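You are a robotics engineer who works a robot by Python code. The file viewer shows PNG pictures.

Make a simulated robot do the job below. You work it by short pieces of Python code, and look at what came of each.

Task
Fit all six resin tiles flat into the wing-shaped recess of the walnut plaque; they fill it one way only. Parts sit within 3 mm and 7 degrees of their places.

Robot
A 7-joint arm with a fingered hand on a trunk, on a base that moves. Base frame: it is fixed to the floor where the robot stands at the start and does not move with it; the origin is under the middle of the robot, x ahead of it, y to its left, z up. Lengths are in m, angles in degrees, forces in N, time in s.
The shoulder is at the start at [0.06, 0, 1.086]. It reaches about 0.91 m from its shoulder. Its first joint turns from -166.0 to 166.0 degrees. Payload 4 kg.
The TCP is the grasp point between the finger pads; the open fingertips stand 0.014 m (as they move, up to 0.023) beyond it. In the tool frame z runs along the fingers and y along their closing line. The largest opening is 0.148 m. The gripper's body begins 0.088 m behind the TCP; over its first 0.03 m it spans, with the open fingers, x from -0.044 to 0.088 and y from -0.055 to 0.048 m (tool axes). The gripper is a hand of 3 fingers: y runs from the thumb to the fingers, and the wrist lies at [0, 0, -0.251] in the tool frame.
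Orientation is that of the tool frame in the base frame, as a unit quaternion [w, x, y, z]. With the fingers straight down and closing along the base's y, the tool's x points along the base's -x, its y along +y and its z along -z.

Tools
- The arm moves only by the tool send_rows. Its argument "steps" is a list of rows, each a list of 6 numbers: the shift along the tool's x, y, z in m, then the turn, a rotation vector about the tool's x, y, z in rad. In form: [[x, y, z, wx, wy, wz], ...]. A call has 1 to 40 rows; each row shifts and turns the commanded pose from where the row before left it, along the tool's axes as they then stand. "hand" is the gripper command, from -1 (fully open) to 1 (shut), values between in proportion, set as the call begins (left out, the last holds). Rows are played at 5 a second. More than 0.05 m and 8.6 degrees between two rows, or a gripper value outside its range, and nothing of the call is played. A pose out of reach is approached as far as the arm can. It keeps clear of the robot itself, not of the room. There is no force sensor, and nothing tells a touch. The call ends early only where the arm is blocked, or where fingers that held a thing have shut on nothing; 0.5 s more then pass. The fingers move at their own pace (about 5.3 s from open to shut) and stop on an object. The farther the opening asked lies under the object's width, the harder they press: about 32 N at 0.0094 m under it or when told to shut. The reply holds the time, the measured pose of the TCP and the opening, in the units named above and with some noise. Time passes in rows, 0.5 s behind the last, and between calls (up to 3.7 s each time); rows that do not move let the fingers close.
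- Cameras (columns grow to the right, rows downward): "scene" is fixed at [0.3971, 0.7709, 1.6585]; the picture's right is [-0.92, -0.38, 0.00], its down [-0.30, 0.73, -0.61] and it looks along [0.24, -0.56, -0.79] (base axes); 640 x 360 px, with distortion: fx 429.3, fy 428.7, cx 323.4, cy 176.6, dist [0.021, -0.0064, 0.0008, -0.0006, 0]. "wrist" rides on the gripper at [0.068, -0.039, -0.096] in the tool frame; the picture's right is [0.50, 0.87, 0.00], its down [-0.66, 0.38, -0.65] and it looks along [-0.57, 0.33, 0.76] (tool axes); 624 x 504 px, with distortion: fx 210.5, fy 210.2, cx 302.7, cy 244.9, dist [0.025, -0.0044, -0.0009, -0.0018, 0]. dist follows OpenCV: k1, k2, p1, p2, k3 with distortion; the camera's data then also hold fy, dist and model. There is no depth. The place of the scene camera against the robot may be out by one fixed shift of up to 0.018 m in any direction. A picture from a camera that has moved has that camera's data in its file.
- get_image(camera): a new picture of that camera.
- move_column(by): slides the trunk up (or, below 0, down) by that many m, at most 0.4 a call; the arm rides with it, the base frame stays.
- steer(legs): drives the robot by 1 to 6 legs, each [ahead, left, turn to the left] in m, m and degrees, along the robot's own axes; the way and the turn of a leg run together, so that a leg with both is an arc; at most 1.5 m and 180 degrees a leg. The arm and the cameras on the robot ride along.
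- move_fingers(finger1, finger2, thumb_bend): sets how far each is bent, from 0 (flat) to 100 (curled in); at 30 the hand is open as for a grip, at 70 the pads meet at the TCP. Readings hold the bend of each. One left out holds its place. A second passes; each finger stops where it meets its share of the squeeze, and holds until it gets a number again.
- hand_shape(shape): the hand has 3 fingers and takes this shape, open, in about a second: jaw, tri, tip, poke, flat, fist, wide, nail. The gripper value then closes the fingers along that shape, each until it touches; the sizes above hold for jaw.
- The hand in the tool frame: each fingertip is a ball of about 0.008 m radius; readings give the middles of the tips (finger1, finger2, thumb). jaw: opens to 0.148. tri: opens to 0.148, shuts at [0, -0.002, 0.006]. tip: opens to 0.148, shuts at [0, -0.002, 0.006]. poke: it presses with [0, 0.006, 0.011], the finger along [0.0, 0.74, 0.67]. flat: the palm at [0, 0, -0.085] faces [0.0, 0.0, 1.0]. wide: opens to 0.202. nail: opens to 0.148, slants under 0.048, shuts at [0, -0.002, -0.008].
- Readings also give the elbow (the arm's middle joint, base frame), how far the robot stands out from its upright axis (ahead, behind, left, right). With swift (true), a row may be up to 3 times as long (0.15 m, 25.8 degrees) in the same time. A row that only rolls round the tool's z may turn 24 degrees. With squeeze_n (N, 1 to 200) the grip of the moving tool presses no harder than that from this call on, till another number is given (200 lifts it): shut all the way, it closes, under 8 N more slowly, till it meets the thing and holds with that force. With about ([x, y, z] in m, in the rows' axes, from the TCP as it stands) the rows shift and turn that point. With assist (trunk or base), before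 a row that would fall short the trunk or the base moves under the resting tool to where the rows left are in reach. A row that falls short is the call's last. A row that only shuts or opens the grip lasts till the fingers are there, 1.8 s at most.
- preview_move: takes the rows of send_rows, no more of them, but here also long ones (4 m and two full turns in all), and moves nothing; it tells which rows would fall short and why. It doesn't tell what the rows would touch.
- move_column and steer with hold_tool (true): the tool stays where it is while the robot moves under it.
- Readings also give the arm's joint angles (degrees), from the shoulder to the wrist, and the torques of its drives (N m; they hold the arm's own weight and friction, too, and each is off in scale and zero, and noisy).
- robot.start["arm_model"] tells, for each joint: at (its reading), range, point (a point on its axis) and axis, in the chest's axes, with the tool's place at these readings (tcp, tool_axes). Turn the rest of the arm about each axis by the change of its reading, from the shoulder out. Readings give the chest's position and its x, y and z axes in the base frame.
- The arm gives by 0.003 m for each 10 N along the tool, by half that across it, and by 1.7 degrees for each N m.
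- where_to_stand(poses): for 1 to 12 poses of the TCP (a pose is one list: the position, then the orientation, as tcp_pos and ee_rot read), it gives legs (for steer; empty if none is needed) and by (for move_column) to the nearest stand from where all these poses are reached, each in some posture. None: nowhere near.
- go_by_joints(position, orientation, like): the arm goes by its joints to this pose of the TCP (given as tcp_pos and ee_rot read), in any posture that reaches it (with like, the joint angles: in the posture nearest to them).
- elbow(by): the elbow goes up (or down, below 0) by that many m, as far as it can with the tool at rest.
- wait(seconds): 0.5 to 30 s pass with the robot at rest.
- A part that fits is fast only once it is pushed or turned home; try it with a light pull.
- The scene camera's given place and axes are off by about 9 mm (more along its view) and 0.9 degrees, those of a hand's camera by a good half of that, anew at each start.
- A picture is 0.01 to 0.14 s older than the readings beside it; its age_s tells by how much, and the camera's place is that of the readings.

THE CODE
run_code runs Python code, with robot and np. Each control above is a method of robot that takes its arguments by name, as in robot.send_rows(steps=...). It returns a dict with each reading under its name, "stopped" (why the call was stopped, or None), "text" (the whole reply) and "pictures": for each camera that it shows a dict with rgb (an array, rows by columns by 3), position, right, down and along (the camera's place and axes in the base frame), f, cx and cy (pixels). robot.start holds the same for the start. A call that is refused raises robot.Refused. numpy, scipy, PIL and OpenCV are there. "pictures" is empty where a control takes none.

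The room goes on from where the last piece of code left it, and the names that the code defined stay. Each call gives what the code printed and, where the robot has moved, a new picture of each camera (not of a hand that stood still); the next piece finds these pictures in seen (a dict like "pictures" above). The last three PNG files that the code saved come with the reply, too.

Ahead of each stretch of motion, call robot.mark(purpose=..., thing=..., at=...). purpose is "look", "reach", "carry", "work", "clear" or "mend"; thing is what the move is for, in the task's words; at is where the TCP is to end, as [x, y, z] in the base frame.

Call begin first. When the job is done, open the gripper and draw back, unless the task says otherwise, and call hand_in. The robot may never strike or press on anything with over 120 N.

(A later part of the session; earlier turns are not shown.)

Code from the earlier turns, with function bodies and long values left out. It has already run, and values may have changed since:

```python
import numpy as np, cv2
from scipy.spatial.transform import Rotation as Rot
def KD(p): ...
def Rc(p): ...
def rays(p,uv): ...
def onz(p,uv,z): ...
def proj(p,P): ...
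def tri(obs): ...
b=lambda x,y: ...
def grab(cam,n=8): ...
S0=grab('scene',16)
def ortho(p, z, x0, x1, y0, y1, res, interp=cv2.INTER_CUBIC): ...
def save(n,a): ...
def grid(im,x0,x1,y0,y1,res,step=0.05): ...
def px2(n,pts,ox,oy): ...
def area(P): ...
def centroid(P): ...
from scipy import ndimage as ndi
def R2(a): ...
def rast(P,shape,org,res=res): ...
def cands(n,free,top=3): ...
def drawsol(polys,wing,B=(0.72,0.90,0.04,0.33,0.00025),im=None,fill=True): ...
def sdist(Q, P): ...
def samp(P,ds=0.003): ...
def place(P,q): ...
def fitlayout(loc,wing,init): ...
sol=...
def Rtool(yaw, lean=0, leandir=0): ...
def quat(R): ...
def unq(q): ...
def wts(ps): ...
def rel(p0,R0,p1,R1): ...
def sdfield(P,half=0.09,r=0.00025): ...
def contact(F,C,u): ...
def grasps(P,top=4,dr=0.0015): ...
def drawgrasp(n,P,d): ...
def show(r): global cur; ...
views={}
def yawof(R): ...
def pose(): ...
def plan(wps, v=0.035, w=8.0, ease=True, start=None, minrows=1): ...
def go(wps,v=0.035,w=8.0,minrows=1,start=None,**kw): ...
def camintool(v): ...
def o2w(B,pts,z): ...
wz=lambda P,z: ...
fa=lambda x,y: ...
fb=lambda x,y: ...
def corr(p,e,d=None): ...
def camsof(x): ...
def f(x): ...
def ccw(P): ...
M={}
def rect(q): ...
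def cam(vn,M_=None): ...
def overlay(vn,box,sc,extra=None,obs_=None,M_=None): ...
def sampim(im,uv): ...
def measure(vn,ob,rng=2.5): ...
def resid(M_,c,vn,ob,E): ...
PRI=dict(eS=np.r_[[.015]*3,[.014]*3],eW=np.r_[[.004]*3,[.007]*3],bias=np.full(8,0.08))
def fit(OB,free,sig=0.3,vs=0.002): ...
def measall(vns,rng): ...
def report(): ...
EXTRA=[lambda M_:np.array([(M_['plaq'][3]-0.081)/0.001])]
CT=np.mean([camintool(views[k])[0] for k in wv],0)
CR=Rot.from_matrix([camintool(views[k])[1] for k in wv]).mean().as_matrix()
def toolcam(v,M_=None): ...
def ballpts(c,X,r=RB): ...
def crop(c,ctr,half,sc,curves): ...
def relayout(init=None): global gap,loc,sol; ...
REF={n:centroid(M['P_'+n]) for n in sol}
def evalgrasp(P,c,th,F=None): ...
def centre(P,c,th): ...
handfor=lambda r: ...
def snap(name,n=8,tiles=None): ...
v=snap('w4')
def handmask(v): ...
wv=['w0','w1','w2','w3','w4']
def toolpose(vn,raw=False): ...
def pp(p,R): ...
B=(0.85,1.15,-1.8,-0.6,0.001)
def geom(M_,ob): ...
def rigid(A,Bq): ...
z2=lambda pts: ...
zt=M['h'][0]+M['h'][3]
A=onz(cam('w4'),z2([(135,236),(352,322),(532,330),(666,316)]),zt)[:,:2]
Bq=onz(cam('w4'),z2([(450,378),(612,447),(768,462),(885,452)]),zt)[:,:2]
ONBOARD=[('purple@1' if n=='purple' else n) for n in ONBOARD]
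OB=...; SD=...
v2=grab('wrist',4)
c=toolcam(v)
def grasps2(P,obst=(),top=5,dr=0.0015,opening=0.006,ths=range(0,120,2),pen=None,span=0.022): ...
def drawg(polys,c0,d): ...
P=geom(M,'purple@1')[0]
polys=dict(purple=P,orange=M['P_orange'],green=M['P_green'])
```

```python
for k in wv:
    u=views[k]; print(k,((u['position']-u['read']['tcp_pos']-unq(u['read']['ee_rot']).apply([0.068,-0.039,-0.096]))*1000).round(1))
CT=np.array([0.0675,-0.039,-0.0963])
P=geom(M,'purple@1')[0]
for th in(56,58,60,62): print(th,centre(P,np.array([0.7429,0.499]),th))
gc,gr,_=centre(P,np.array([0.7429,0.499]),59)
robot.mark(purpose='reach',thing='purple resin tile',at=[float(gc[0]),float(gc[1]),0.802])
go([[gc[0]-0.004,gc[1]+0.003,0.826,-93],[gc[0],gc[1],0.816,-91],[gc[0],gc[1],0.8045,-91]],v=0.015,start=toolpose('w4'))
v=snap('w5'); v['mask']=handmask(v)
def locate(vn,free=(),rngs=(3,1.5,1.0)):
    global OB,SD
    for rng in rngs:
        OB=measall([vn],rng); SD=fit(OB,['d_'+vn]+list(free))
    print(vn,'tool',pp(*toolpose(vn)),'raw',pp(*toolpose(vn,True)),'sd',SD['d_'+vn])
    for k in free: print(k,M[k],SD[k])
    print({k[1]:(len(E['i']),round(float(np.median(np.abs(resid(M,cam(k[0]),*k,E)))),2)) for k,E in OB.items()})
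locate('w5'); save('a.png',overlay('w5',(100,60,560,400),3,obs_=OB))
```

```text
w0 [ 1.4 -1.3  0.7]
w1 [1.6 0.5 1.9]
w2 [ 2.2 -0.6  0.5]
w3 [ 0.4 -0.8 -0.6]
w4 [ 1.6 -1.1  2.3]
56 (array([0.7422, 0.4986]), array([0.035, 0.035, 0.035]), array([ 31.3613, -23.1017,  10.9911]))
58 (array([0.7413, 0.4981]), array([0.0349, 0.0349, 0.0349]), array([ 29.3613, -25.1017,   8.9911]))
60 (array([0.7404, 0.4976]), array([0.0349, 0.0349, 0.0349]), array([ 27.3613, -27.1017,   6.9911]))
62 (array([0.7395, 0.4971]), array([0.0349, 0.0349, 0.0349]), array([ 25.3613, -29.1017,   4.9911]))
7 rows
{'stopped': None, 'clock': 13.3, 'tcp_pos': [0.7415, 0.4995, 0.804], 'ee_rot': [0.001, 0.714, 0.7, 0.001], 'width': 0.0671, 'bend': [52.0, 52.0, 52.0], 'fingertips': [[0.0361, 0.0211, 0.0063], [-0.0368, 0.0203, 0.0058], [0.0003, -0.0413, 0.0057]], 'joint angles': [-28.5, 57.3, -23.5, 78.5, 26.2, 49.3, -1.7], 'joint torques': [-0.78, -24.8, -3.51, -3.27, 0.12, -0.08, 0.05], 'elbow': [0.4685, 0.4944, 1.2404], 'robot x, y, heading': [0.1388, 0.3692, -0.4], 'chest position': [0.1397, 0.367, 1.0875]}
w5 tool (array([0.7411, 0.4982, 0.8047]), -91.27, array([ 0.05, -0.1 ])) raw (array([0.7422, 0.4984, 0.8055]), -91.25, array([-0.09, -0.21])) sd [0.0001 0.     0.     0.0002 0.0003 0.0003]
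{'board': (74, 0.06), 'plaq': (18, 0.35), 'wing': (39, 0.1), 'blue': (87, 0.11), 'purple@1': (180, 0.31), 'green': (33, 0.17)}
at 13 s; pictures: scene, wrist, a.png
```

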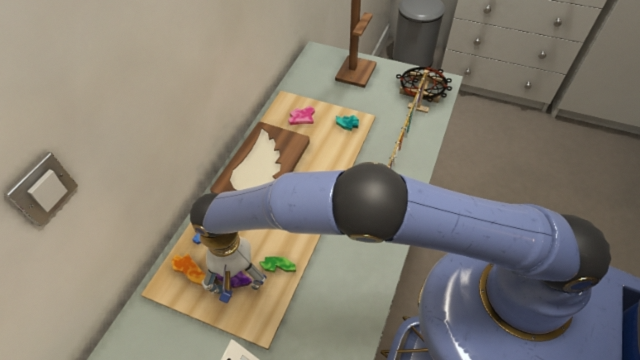

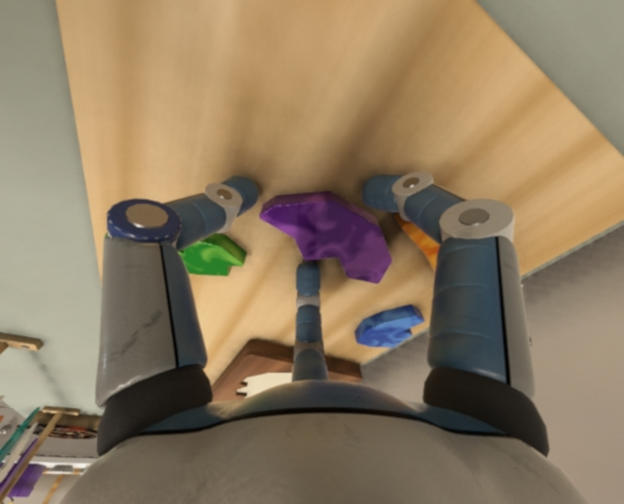

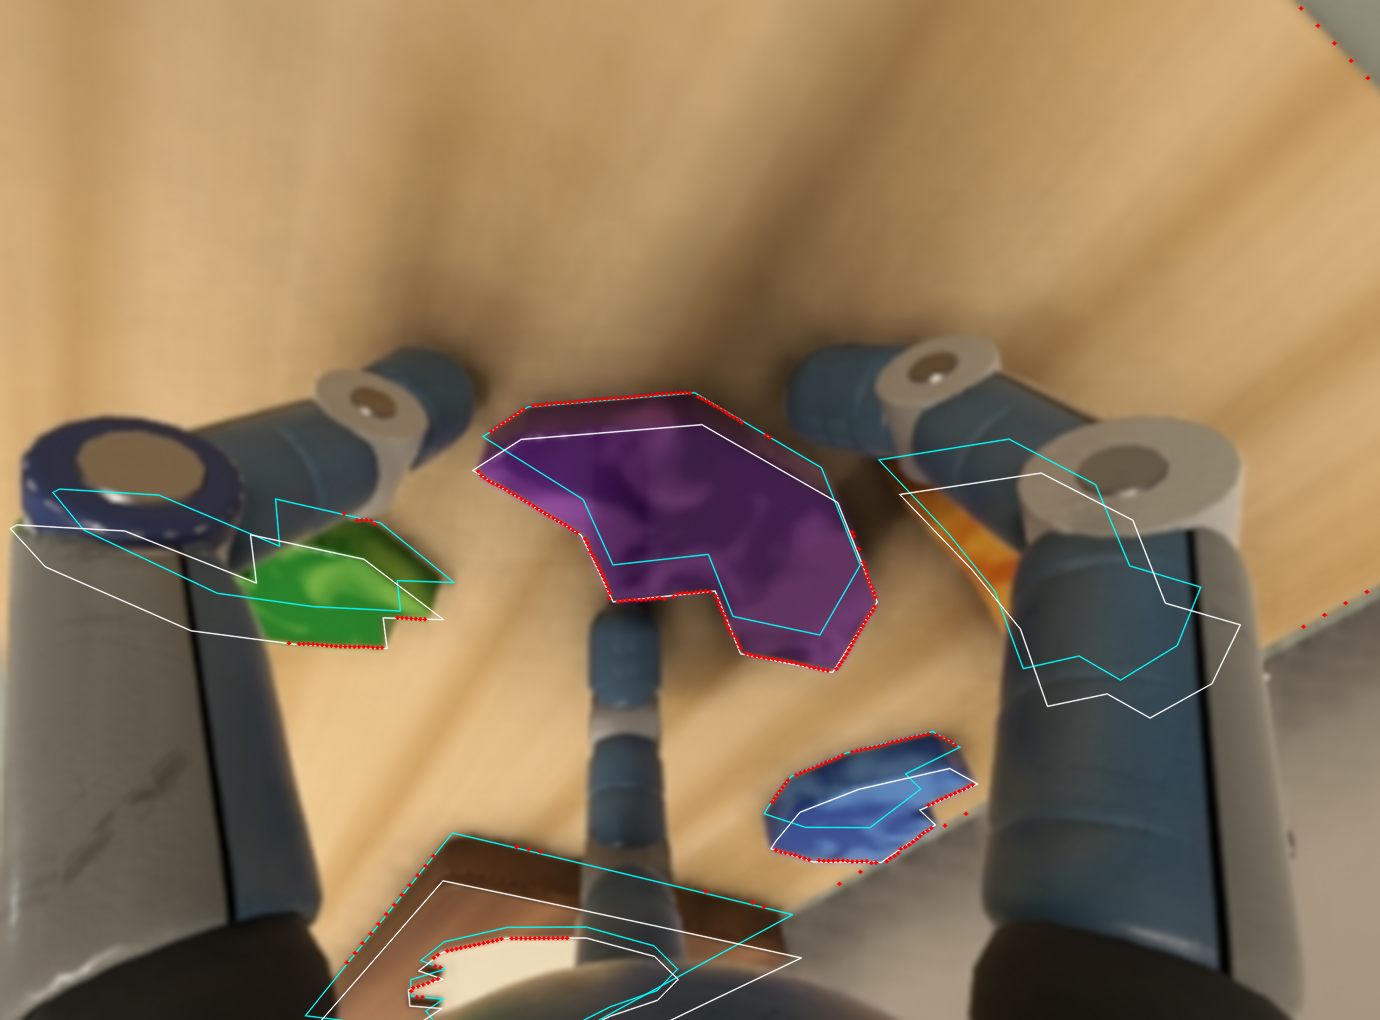

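```python
CT=np.array([0.068,-0.0392,-0.096])
p,R=toolpose('w5'); print(pp(p,R))
go([[gc[0],gc[1],0.8003,-91]],v=0.004,start=(p,R))
v=snap('w6'); v['mask']=handmask(v); locate('w6')
def shiftof(A,Bq,box):
    x0,y0,x1,y1=box; a_=A[y0:y1,x0:x1].mean(2).astype(np.float32); b_=Bq[y0:y1,x0:x1].mean(2).astype(np.float32)
    try: return cv2.findTransformECC(a_,b_,np.eye(2,3,dtype=np.float32),cv2.MOTION_TRANSLATION,(3,50,1e-5),None,1)[1][:,2].round(2)
    except Exception as e: return None
FB=[(398,174,426,194),(297,285,321,315),(212,185,237,204)]
for k in('w5','w6'): print(k,[shiftof(views['w4']['rgb'],views[k]['rgb'],b_) for b_ in FB])
save('a.png',overlay('w6',(190,150,450,320),6))
```

```text
(array([0.7413, 0.4977, 0.805 ]), -91.27, array([ 0.05, -0.1 ]))
3 rows
{'stopped': None, 'clock': 14.4, 'tcp_pos': [0.7406, 0.4988, 0.803], 'ee_rot': [0.001, 0.712, 0.702, 0.001], 'width': 0.0688, 'bend': [52.0, 51.0, 52.0], 'fingertips': [[0.0359, 0.0217, 0.0052], [-0.0366, 0.0206, 0.0054], [-0.0005, -0.0402, 0.0062]], 'joint angles': [-28.5, 57.6, -23.3, 78.2, 26.0, 49.4, -1.8], 'joint torques': [-0.39, -18.62, -1.88, -1.68, -0.1, 0.2, -0.05], 'elbow': [0.4716, 0.4953, 1.2393], 'robot x, y, heading': [0.1389, 0.3692, -0.4], 'chest position': [0.1392, 0.3669, 1.0875]}
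w6 tool (array([0.7411, 0.4982, 0.8039]), -90.85, array([-0.01, -0.  ])) raw (array([0.7414, 0.4989, 0.803 ]), -90.77, array([ 0.05, -0.  ])) sd [0.0001 0.     0.     0.0002 0.0003 0.0003]
{'board': (76, 0.09), 'plaq': (13, 0.29), 'wing': (40, 0.11), 'orange': (1, 0.58), 'blue': (82, 0.09), 'purple@1': (182, 0.27), 'green': (31, 0.18)}
w5 [array([ 0.24, -0.26], dtype=float32), array([-0.05,  0.38], dtype=float32), array([ 0.14, -0.01], dtype=float32)]
w6 [array([2.41, 0.6 ], dtype=float32), array([-0.15,  2.01], dtype=float32), array([0.32, 0.36], dtype=float32)]
at 14 s; pictures: scene, wrist, a.png
```

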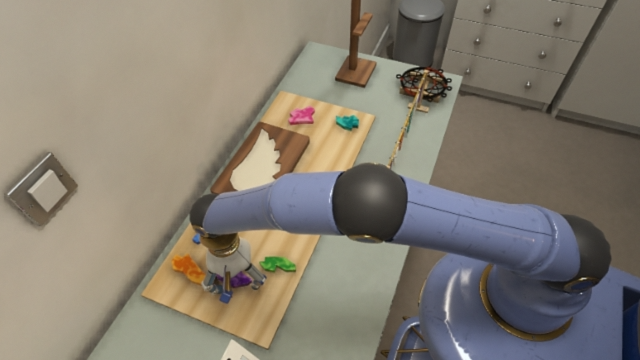

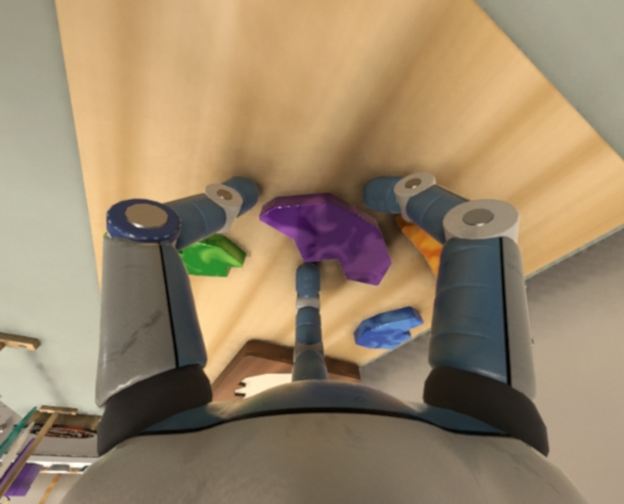

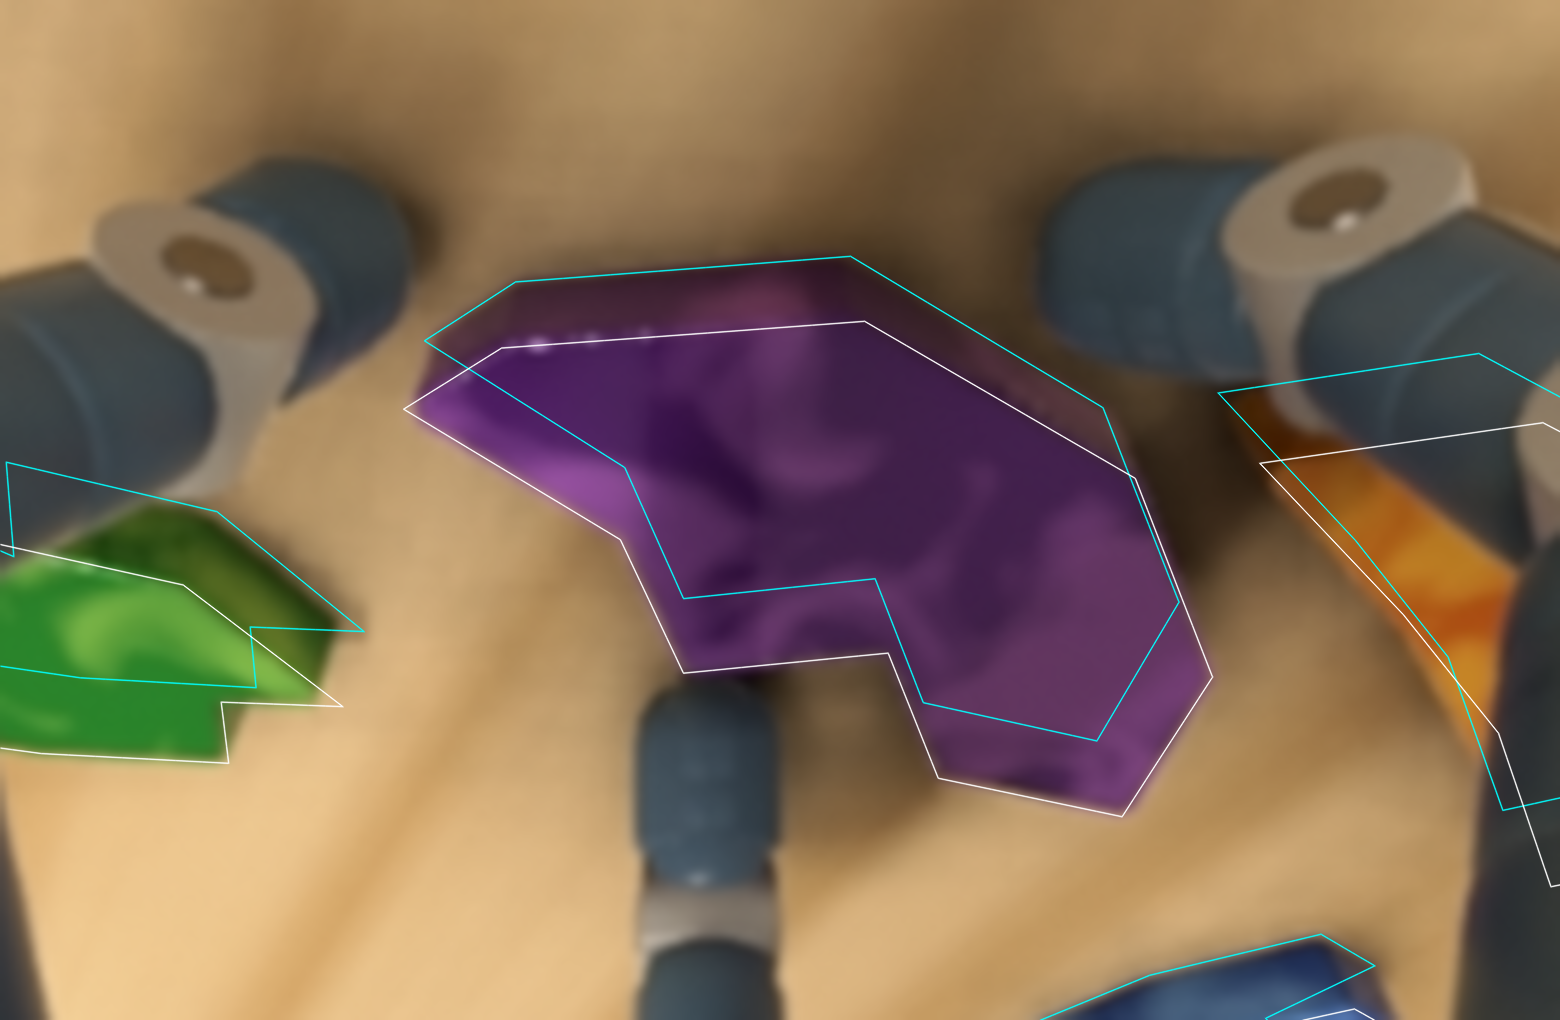

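```python
dz=0.790-M['h'][0]; M['h'][0]+=dz; M['eW'][:3]+=CR.T@np.array([0,0,-dz]); M['eS'][:3]+=S0['R'].T@np.array([0,0,dz])
EXTRA.append(lambda M_:np.array([(M_['h'][0]-0.790)/0.0002]))
CMD=(np.array([gc[0],gc[1],0.8003]),Rtool(-91))
go([[gc[0],gc[1],0.8068,-91]],v=0.012,start=CMD)
v=snap('w7'); v['mask']=handmask(v); locate('w7')
print([shiftof(views['w4']['rgb'],v['rgb'],b_) for b_ in FB])
```

```text
2 rows
{'stopped': None, 'clock': 15.2, 'tcp_pos': [0.7408, 0.4986, 0.8064], 'ee_rot': [0.001, 0.712, 0.703, -0.002], 'width': 0.0675, 'bend': [52.0, 52.0, 51.0], 'fingertips': [[0.0354, 0.0209, 0.0059], [-0.0348, 0.0202, 0.0061], [0.0005, -0.0423, 0.0065]], 'joint angles': [-28.5, 57.3, -23.4, 78.2, 25.7, 49.8, -1.8], 'joint torques': [-0.38, -25.52, -4.07, -3.9, -0.08, 0.08, 0.01], 'elbow': [0.4728, 0.4973, 1.243], 'robot x, y, heading': [0.1388, 0.3692, -0.4], 'chest position': [0.1397, 0.367, 1.0873]}
w7 tool (array([0.7413, 0.4975, 0.8064]), -90.77, array([-0.14,  0.17])) raw (array([0.7423, 0.498 , 0.8064]), -90.78, array([-0.15,  0.1 ])) sd [0.0001 0.0001 0.     0.0002 0.0003 0.0003]
{'board': (71, 0.07), 'plaq': (18, 0.3), 'wing': (43, 0.08), 'orange': (1, 0.57), 'blue': (85, 0.09), 'purple@1': (162, 0.26), 'green': (30, 0.22)}
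[array([-0.25, -0.35], dtype=float32), array([ 0.54, -0.14], dtype=float32), array([-1.45, -0.52], dtype=float32)]
at 15 s; pictures: scene, wrist
```

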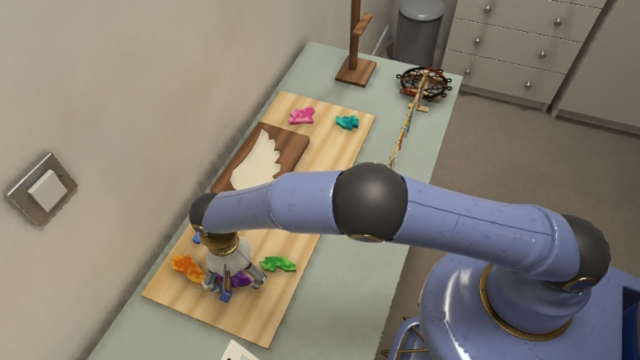

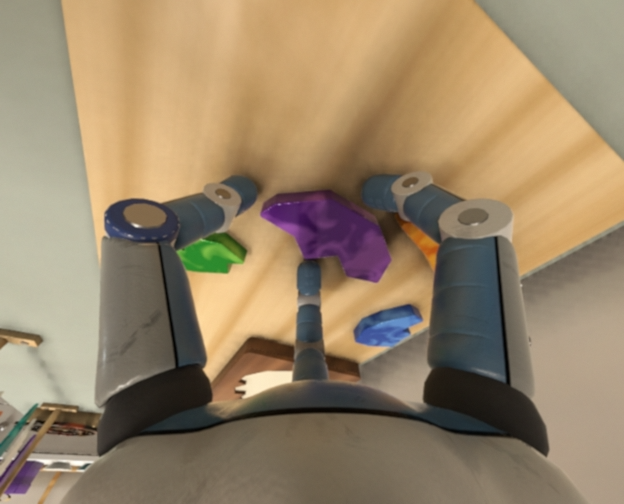

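```python
r=robot.send_rows(steps=[[0,0,0,0,0,0]],hand=1,squeeze_n=8); show(r)
v=snap('w8'); v['mask']=handmask(v)
M['q_purple@2']=M['q_purple@1'].copy(); v['tiles']=[('purple@2' if n=='purple@1' else n) for n in v['tiles']]
locate('w8',['q_purple@2'])
save('a.png',overlay('w8',(190,150,450,320),6,obs_=OB))
```

```text
{'stopped': None, 'clock': 16.5, 'tcp_pos': [0.7408, 0.4984, 0.8062], 'ee_rot': [0.001, 0.712, 0.703, -0.002], 'width': 0.0511, 'bend': [58.0, 57.0, 56.0], 'fingertips': [[0.0273, 0.015, 0.0053], [-0.0283, 0.016, 0.0052], [0.0005, -0.0328, 0.0046]], 'joint angles': [-28.4, 57.4, -23.4, 78.1, 25.7, 49.9, -1.8], 'joint torques': [-0.72, -25.99, -3.93, -3.97, -0.02, 0.03, 0.02], 'elbow': [0.4726, 0.4957, 1.2381], 'robot x, y, heading': [0.1389, 0.3692, -0.4], 'chest position': [0.1398, 0.367, 1.0874]}
w8 tool (array([0.7413, 0.4972, 0.806 ]), -90.77, array([-0.19,  0.24])) raw (array([0.7424, 0.4978, 0.8062]), -90.79, array([-0.16,  0.18])) sd [0.0001 0.0001 0.0001 0.0003 0.0004 0.0004]
q_purple@2 [ 0.764   0.4965 -0.0568] [0.0001 0.0001 0.0021]
{'board': (73, 0.08), 'plaq': (18, 0.26), 'wing': (43, 0.06), 'orange': (6, 0.41), 'blue': (85, 0.07), 'purple@2': (103, 0.24), 'green': (29, 0.08)}
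at 17 s; pictures: scene, wrist, a.png
```

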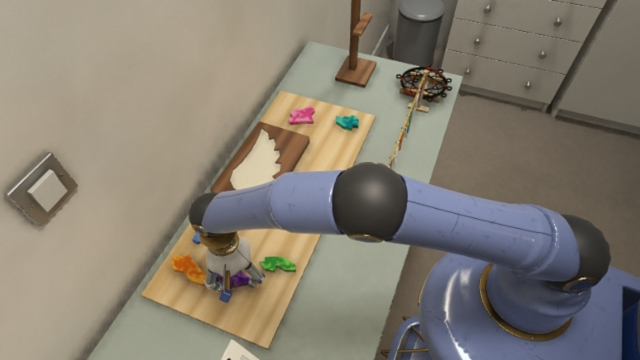

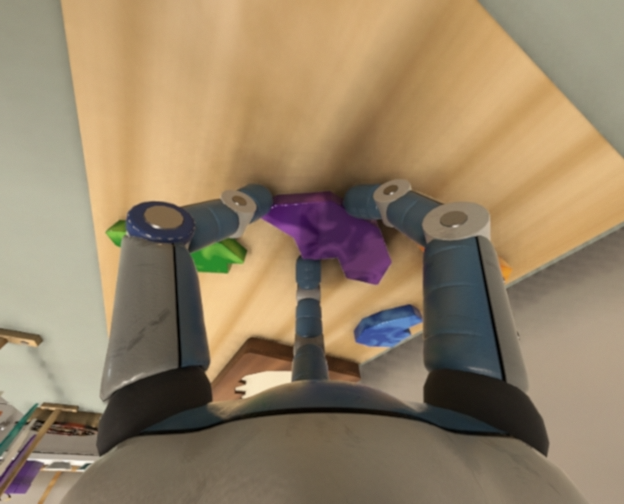

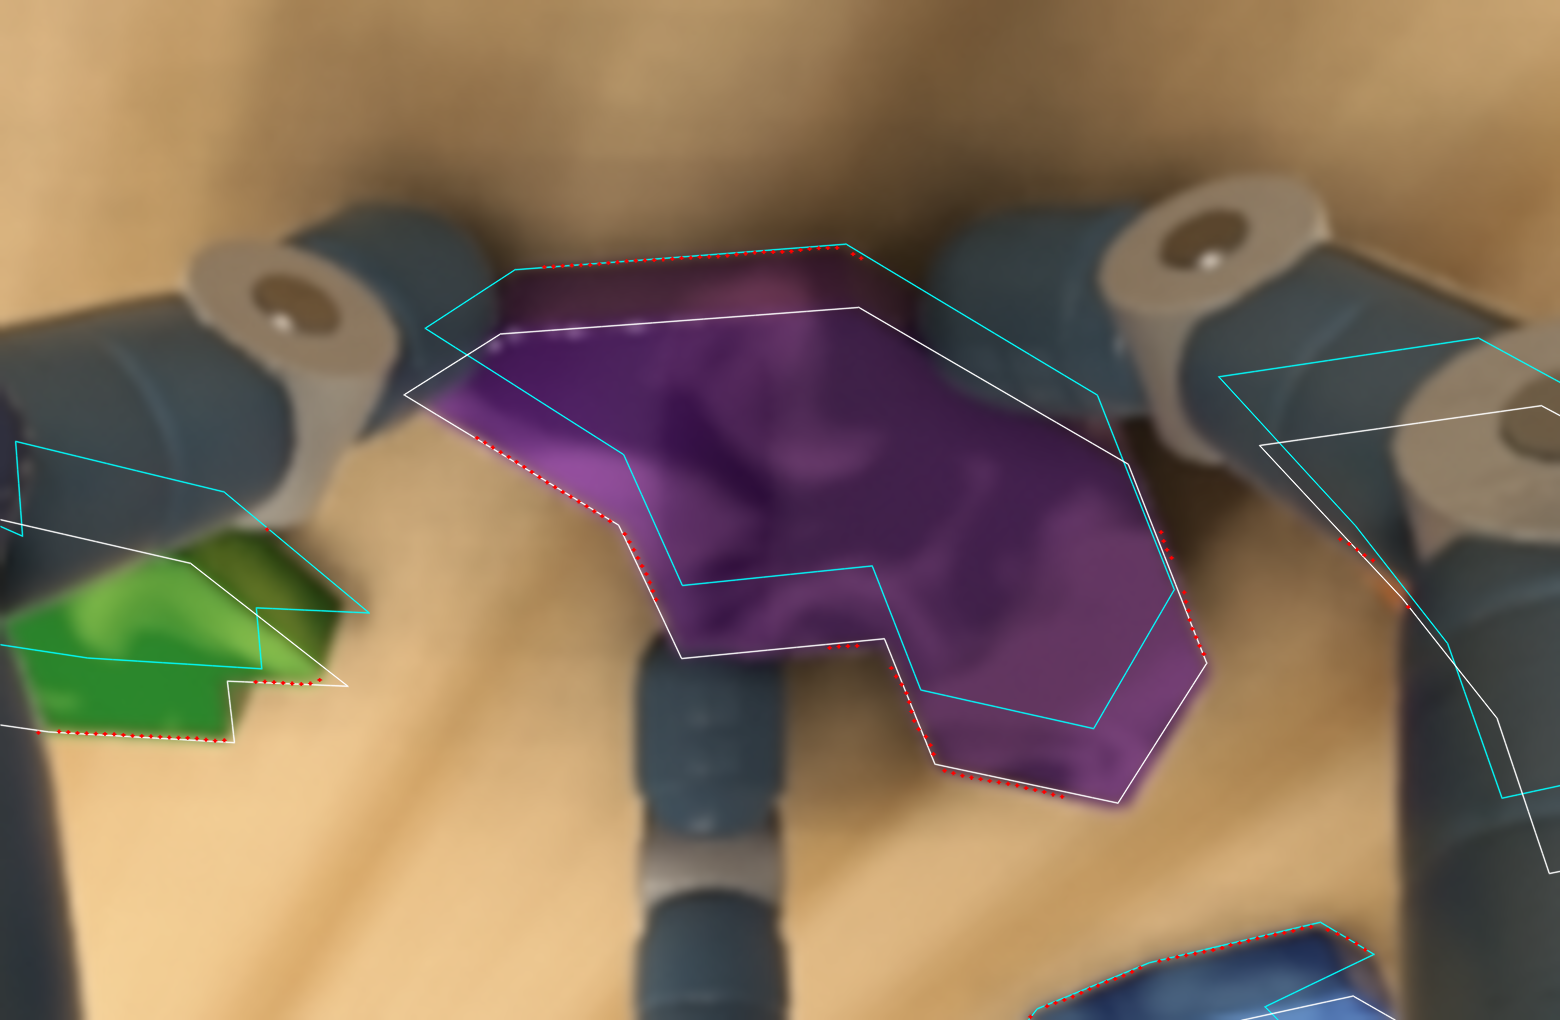

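```python
def target_tool(vn,ob,goal):
    p,R=toolpose(vn); q=M['q_'+ob]; d=goal[2]-q[2]
    return R2(d)@(p[:2]-q[:2])+goal[:2],yawof(R)+np.degrees(d)
txy,tyaw=target_tool('w8','purple@2',sol['purple']); print(txy,tyaw)
robot.mark(purpose='carry',thing='purple resin tile',at=[float(txy[0]),float(txy[1]),0.824])
p,R=toolpose('w8')
go([[p[0],p[1],0.826,yawof(R)]],v=0.008,start=(p,R))
ONBOARD.remove('purple@1')
v=snap('w9'); v['mask']=handmask(v)
save('a.png',np.vstack([cv2.resize(views[k]['rgb'][170:300,220:420],None,fx=6,fy=6,interpolation=cv2.INTER_CUBIC) for k in('w8','w9')]))
print(shiftof(views['w8']['rgb'],v['rgb'],(305,212,345,248)),shiftof(views['w8']['rgb'],v['rgb'],(348,240,380,270)))
```

```text
[0.829  0.2804] -95.80438365861171
4 rows
{'stopped': None, 'clock': 17.8, 'tcp_pos': [0.7402, 0.4991, 0.8258], 'ee_rot': [0.003, 0.712, 0.703, 0.002], 'width': 0.0512, 'bend': [58.0, 57.0, 56.0], 'fingertips': [[0.0273, 0.015, 0.0053], [-0.0283, 0.016, 0.0052], [0.0005, -0.0328, 0.0046]], 'joint angles': [-28.9, 54.7, -23.9, 79.2, 25.0, 51.0, -1.5], 'joint torques': [-0.65, -25.64, -4.34, -3.99, -0.07, 0.08, 0.05], 'elbow': [0.4635, 0.4948, 1.2551], 'robot x, y, heading': [0.1389, 0.3692, -0.4], 'chest position': [0.1398, 0.367, 1.0875]}
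[0.02 0.05] [ 0.22 -0.02]
at 18 s; pictures: scene, wrist, a.png
```

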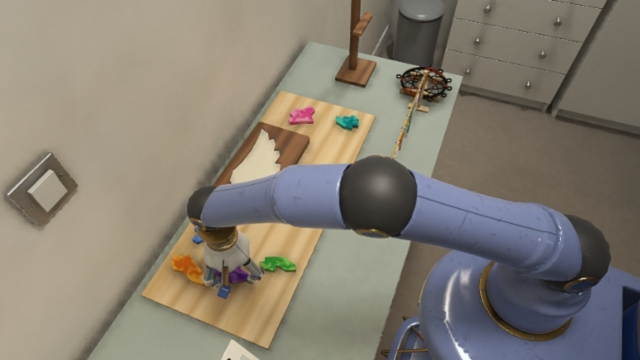

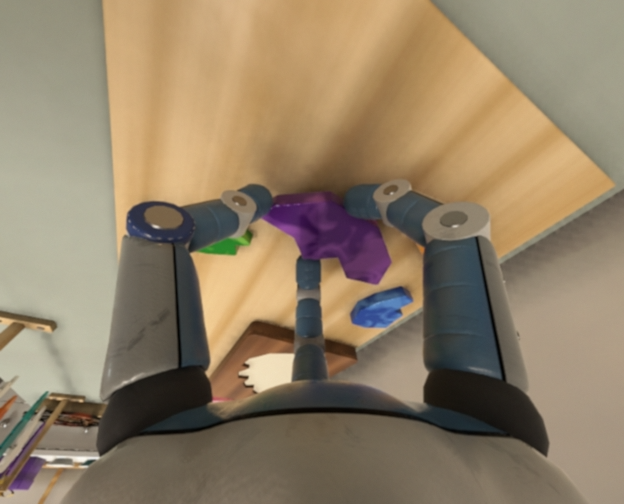

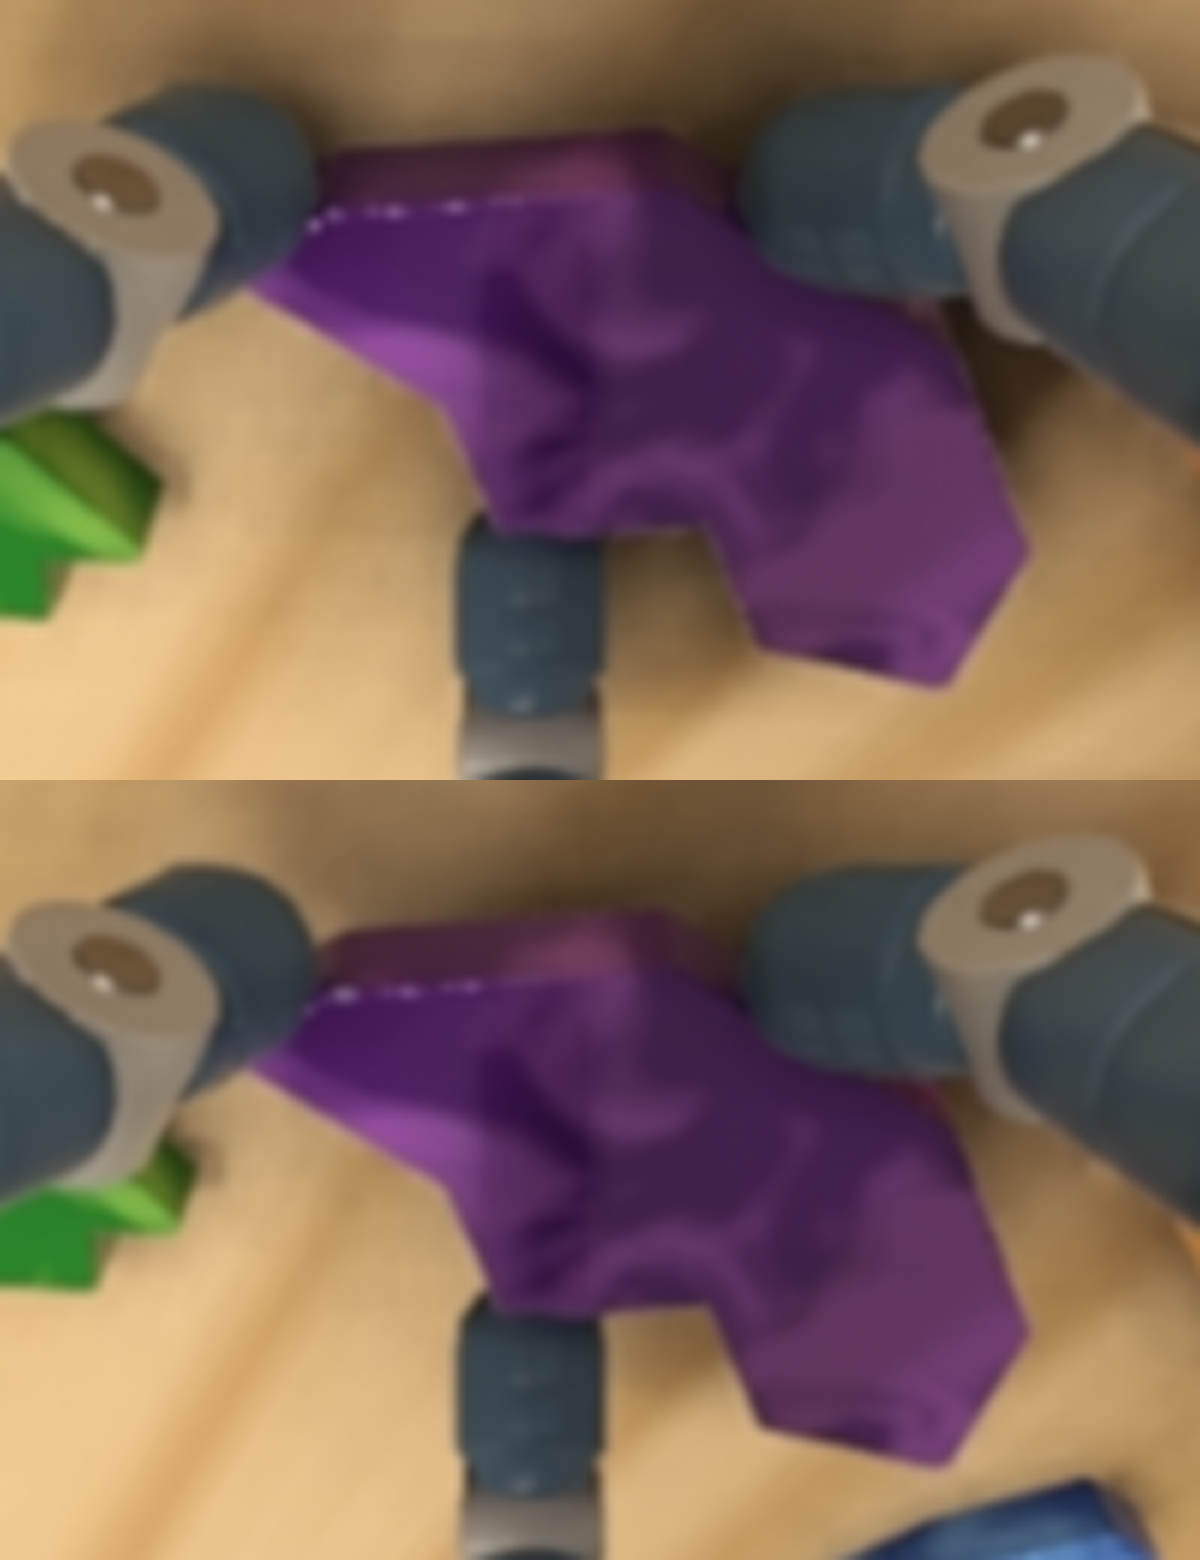

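```python
def heldprism(vn,ref_vn,ob):
    p0,R0=toolpose(ref_vn); p1,R1=toolpose(vn); P,zl,zh=geom(M,ob)
    X=(R1*R0.inv()).apply(wz(P,zl)-p0)+p1; z=X[:,2].mean(); return X[:,:2],z,z+zh-zl
v['extra']=[heldprism('w9','w8','purple@2')]; locate('w9')
go([[0.765,0.44,0.85,-92],[txy[0]-0.008,txy[1]+0.025,0.848,tyaw],[txy[0],txy[1],0.832,tyaw]],v=0.028,start=toolpose('w9'))
v=snap('w10'); v['mask']=handmask(v); v['extra']=[heldprism('w10','w8','purple@2')]; locate('w10')
print(shiftof(views['w9']['rgb'],v['rgb'],(305,212,345,248)))
save('a.png',overlay('w10',(170,110,470,350),5,extra=[heldprism('w10','w8','purple@2')],obs_=OB))
```

```text
w9 tool (array([0.7404, 0.4982, 0.8275]), -90.75, array([ 0.01, -0.25])) raw (array([0.7413, 0.4987, 0.8287]), -90.67, array([-0.04, -0.31])) sd [0.0001 0.0001 0.0001 0.0003 0.0004 0.0004]
{'board': (77, 0.1), 'plaq': (25, 0.21), 'wing': (50, 0.11), 'orange': (5, 0.52), 'blue': (80, 0.07), 'green': (34, 0.13)}
11 rows
{'stopped': None, 'clock': 20.6, 'tcp_pos': [0.8283, 0.283, 0.8309], 'ee_rot': [0.0, 0.742, 0.671, 0.0], 'width': 0.0512, 'bend': [58.0, 57.0, 56.0], 'fingertips': [[0.0271, 0.0161, 0.0047], [-0.0287, 0.0162, 0.0054], [0.0005, -0.0328, 0.0046]], 'joint angles': [-1.7, 69.1, -23.3, 47.1, 23.7, 67.2, -11.4], 'joint torques': [-0.97, -30.07, -3.46, -4.14, -0.05, -0.1, 0.03], 'elbow': [0.5286, 0.3602, 1.1768], 'robot x, y, heading': [0.1388, 0.3692, -0.4], 'chest position': [0.1398, 0.3669, 1.0875]}
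w10 tool (array([0.8288, 0.2812, 0.8311]), -95.81, array([0.08, 0.1 ])) raw (array([0.8303, 0.2815, 0.8303]), -95.77, array([0.08, 0.  ])) sd [0.0001 0.0001 0.0001 0.0003 0.0004 0.0002]
{'board': (63, 0.08), 'plaq': (59, 0.27), 'wing': (125, 0.12), 'blue': (94, 0.36), 'pink': (26, 0.2), 'teal': (1, 0.16)}
[0.18 0.66]
at 21 s; pictures: scene, wrist, a.png
```

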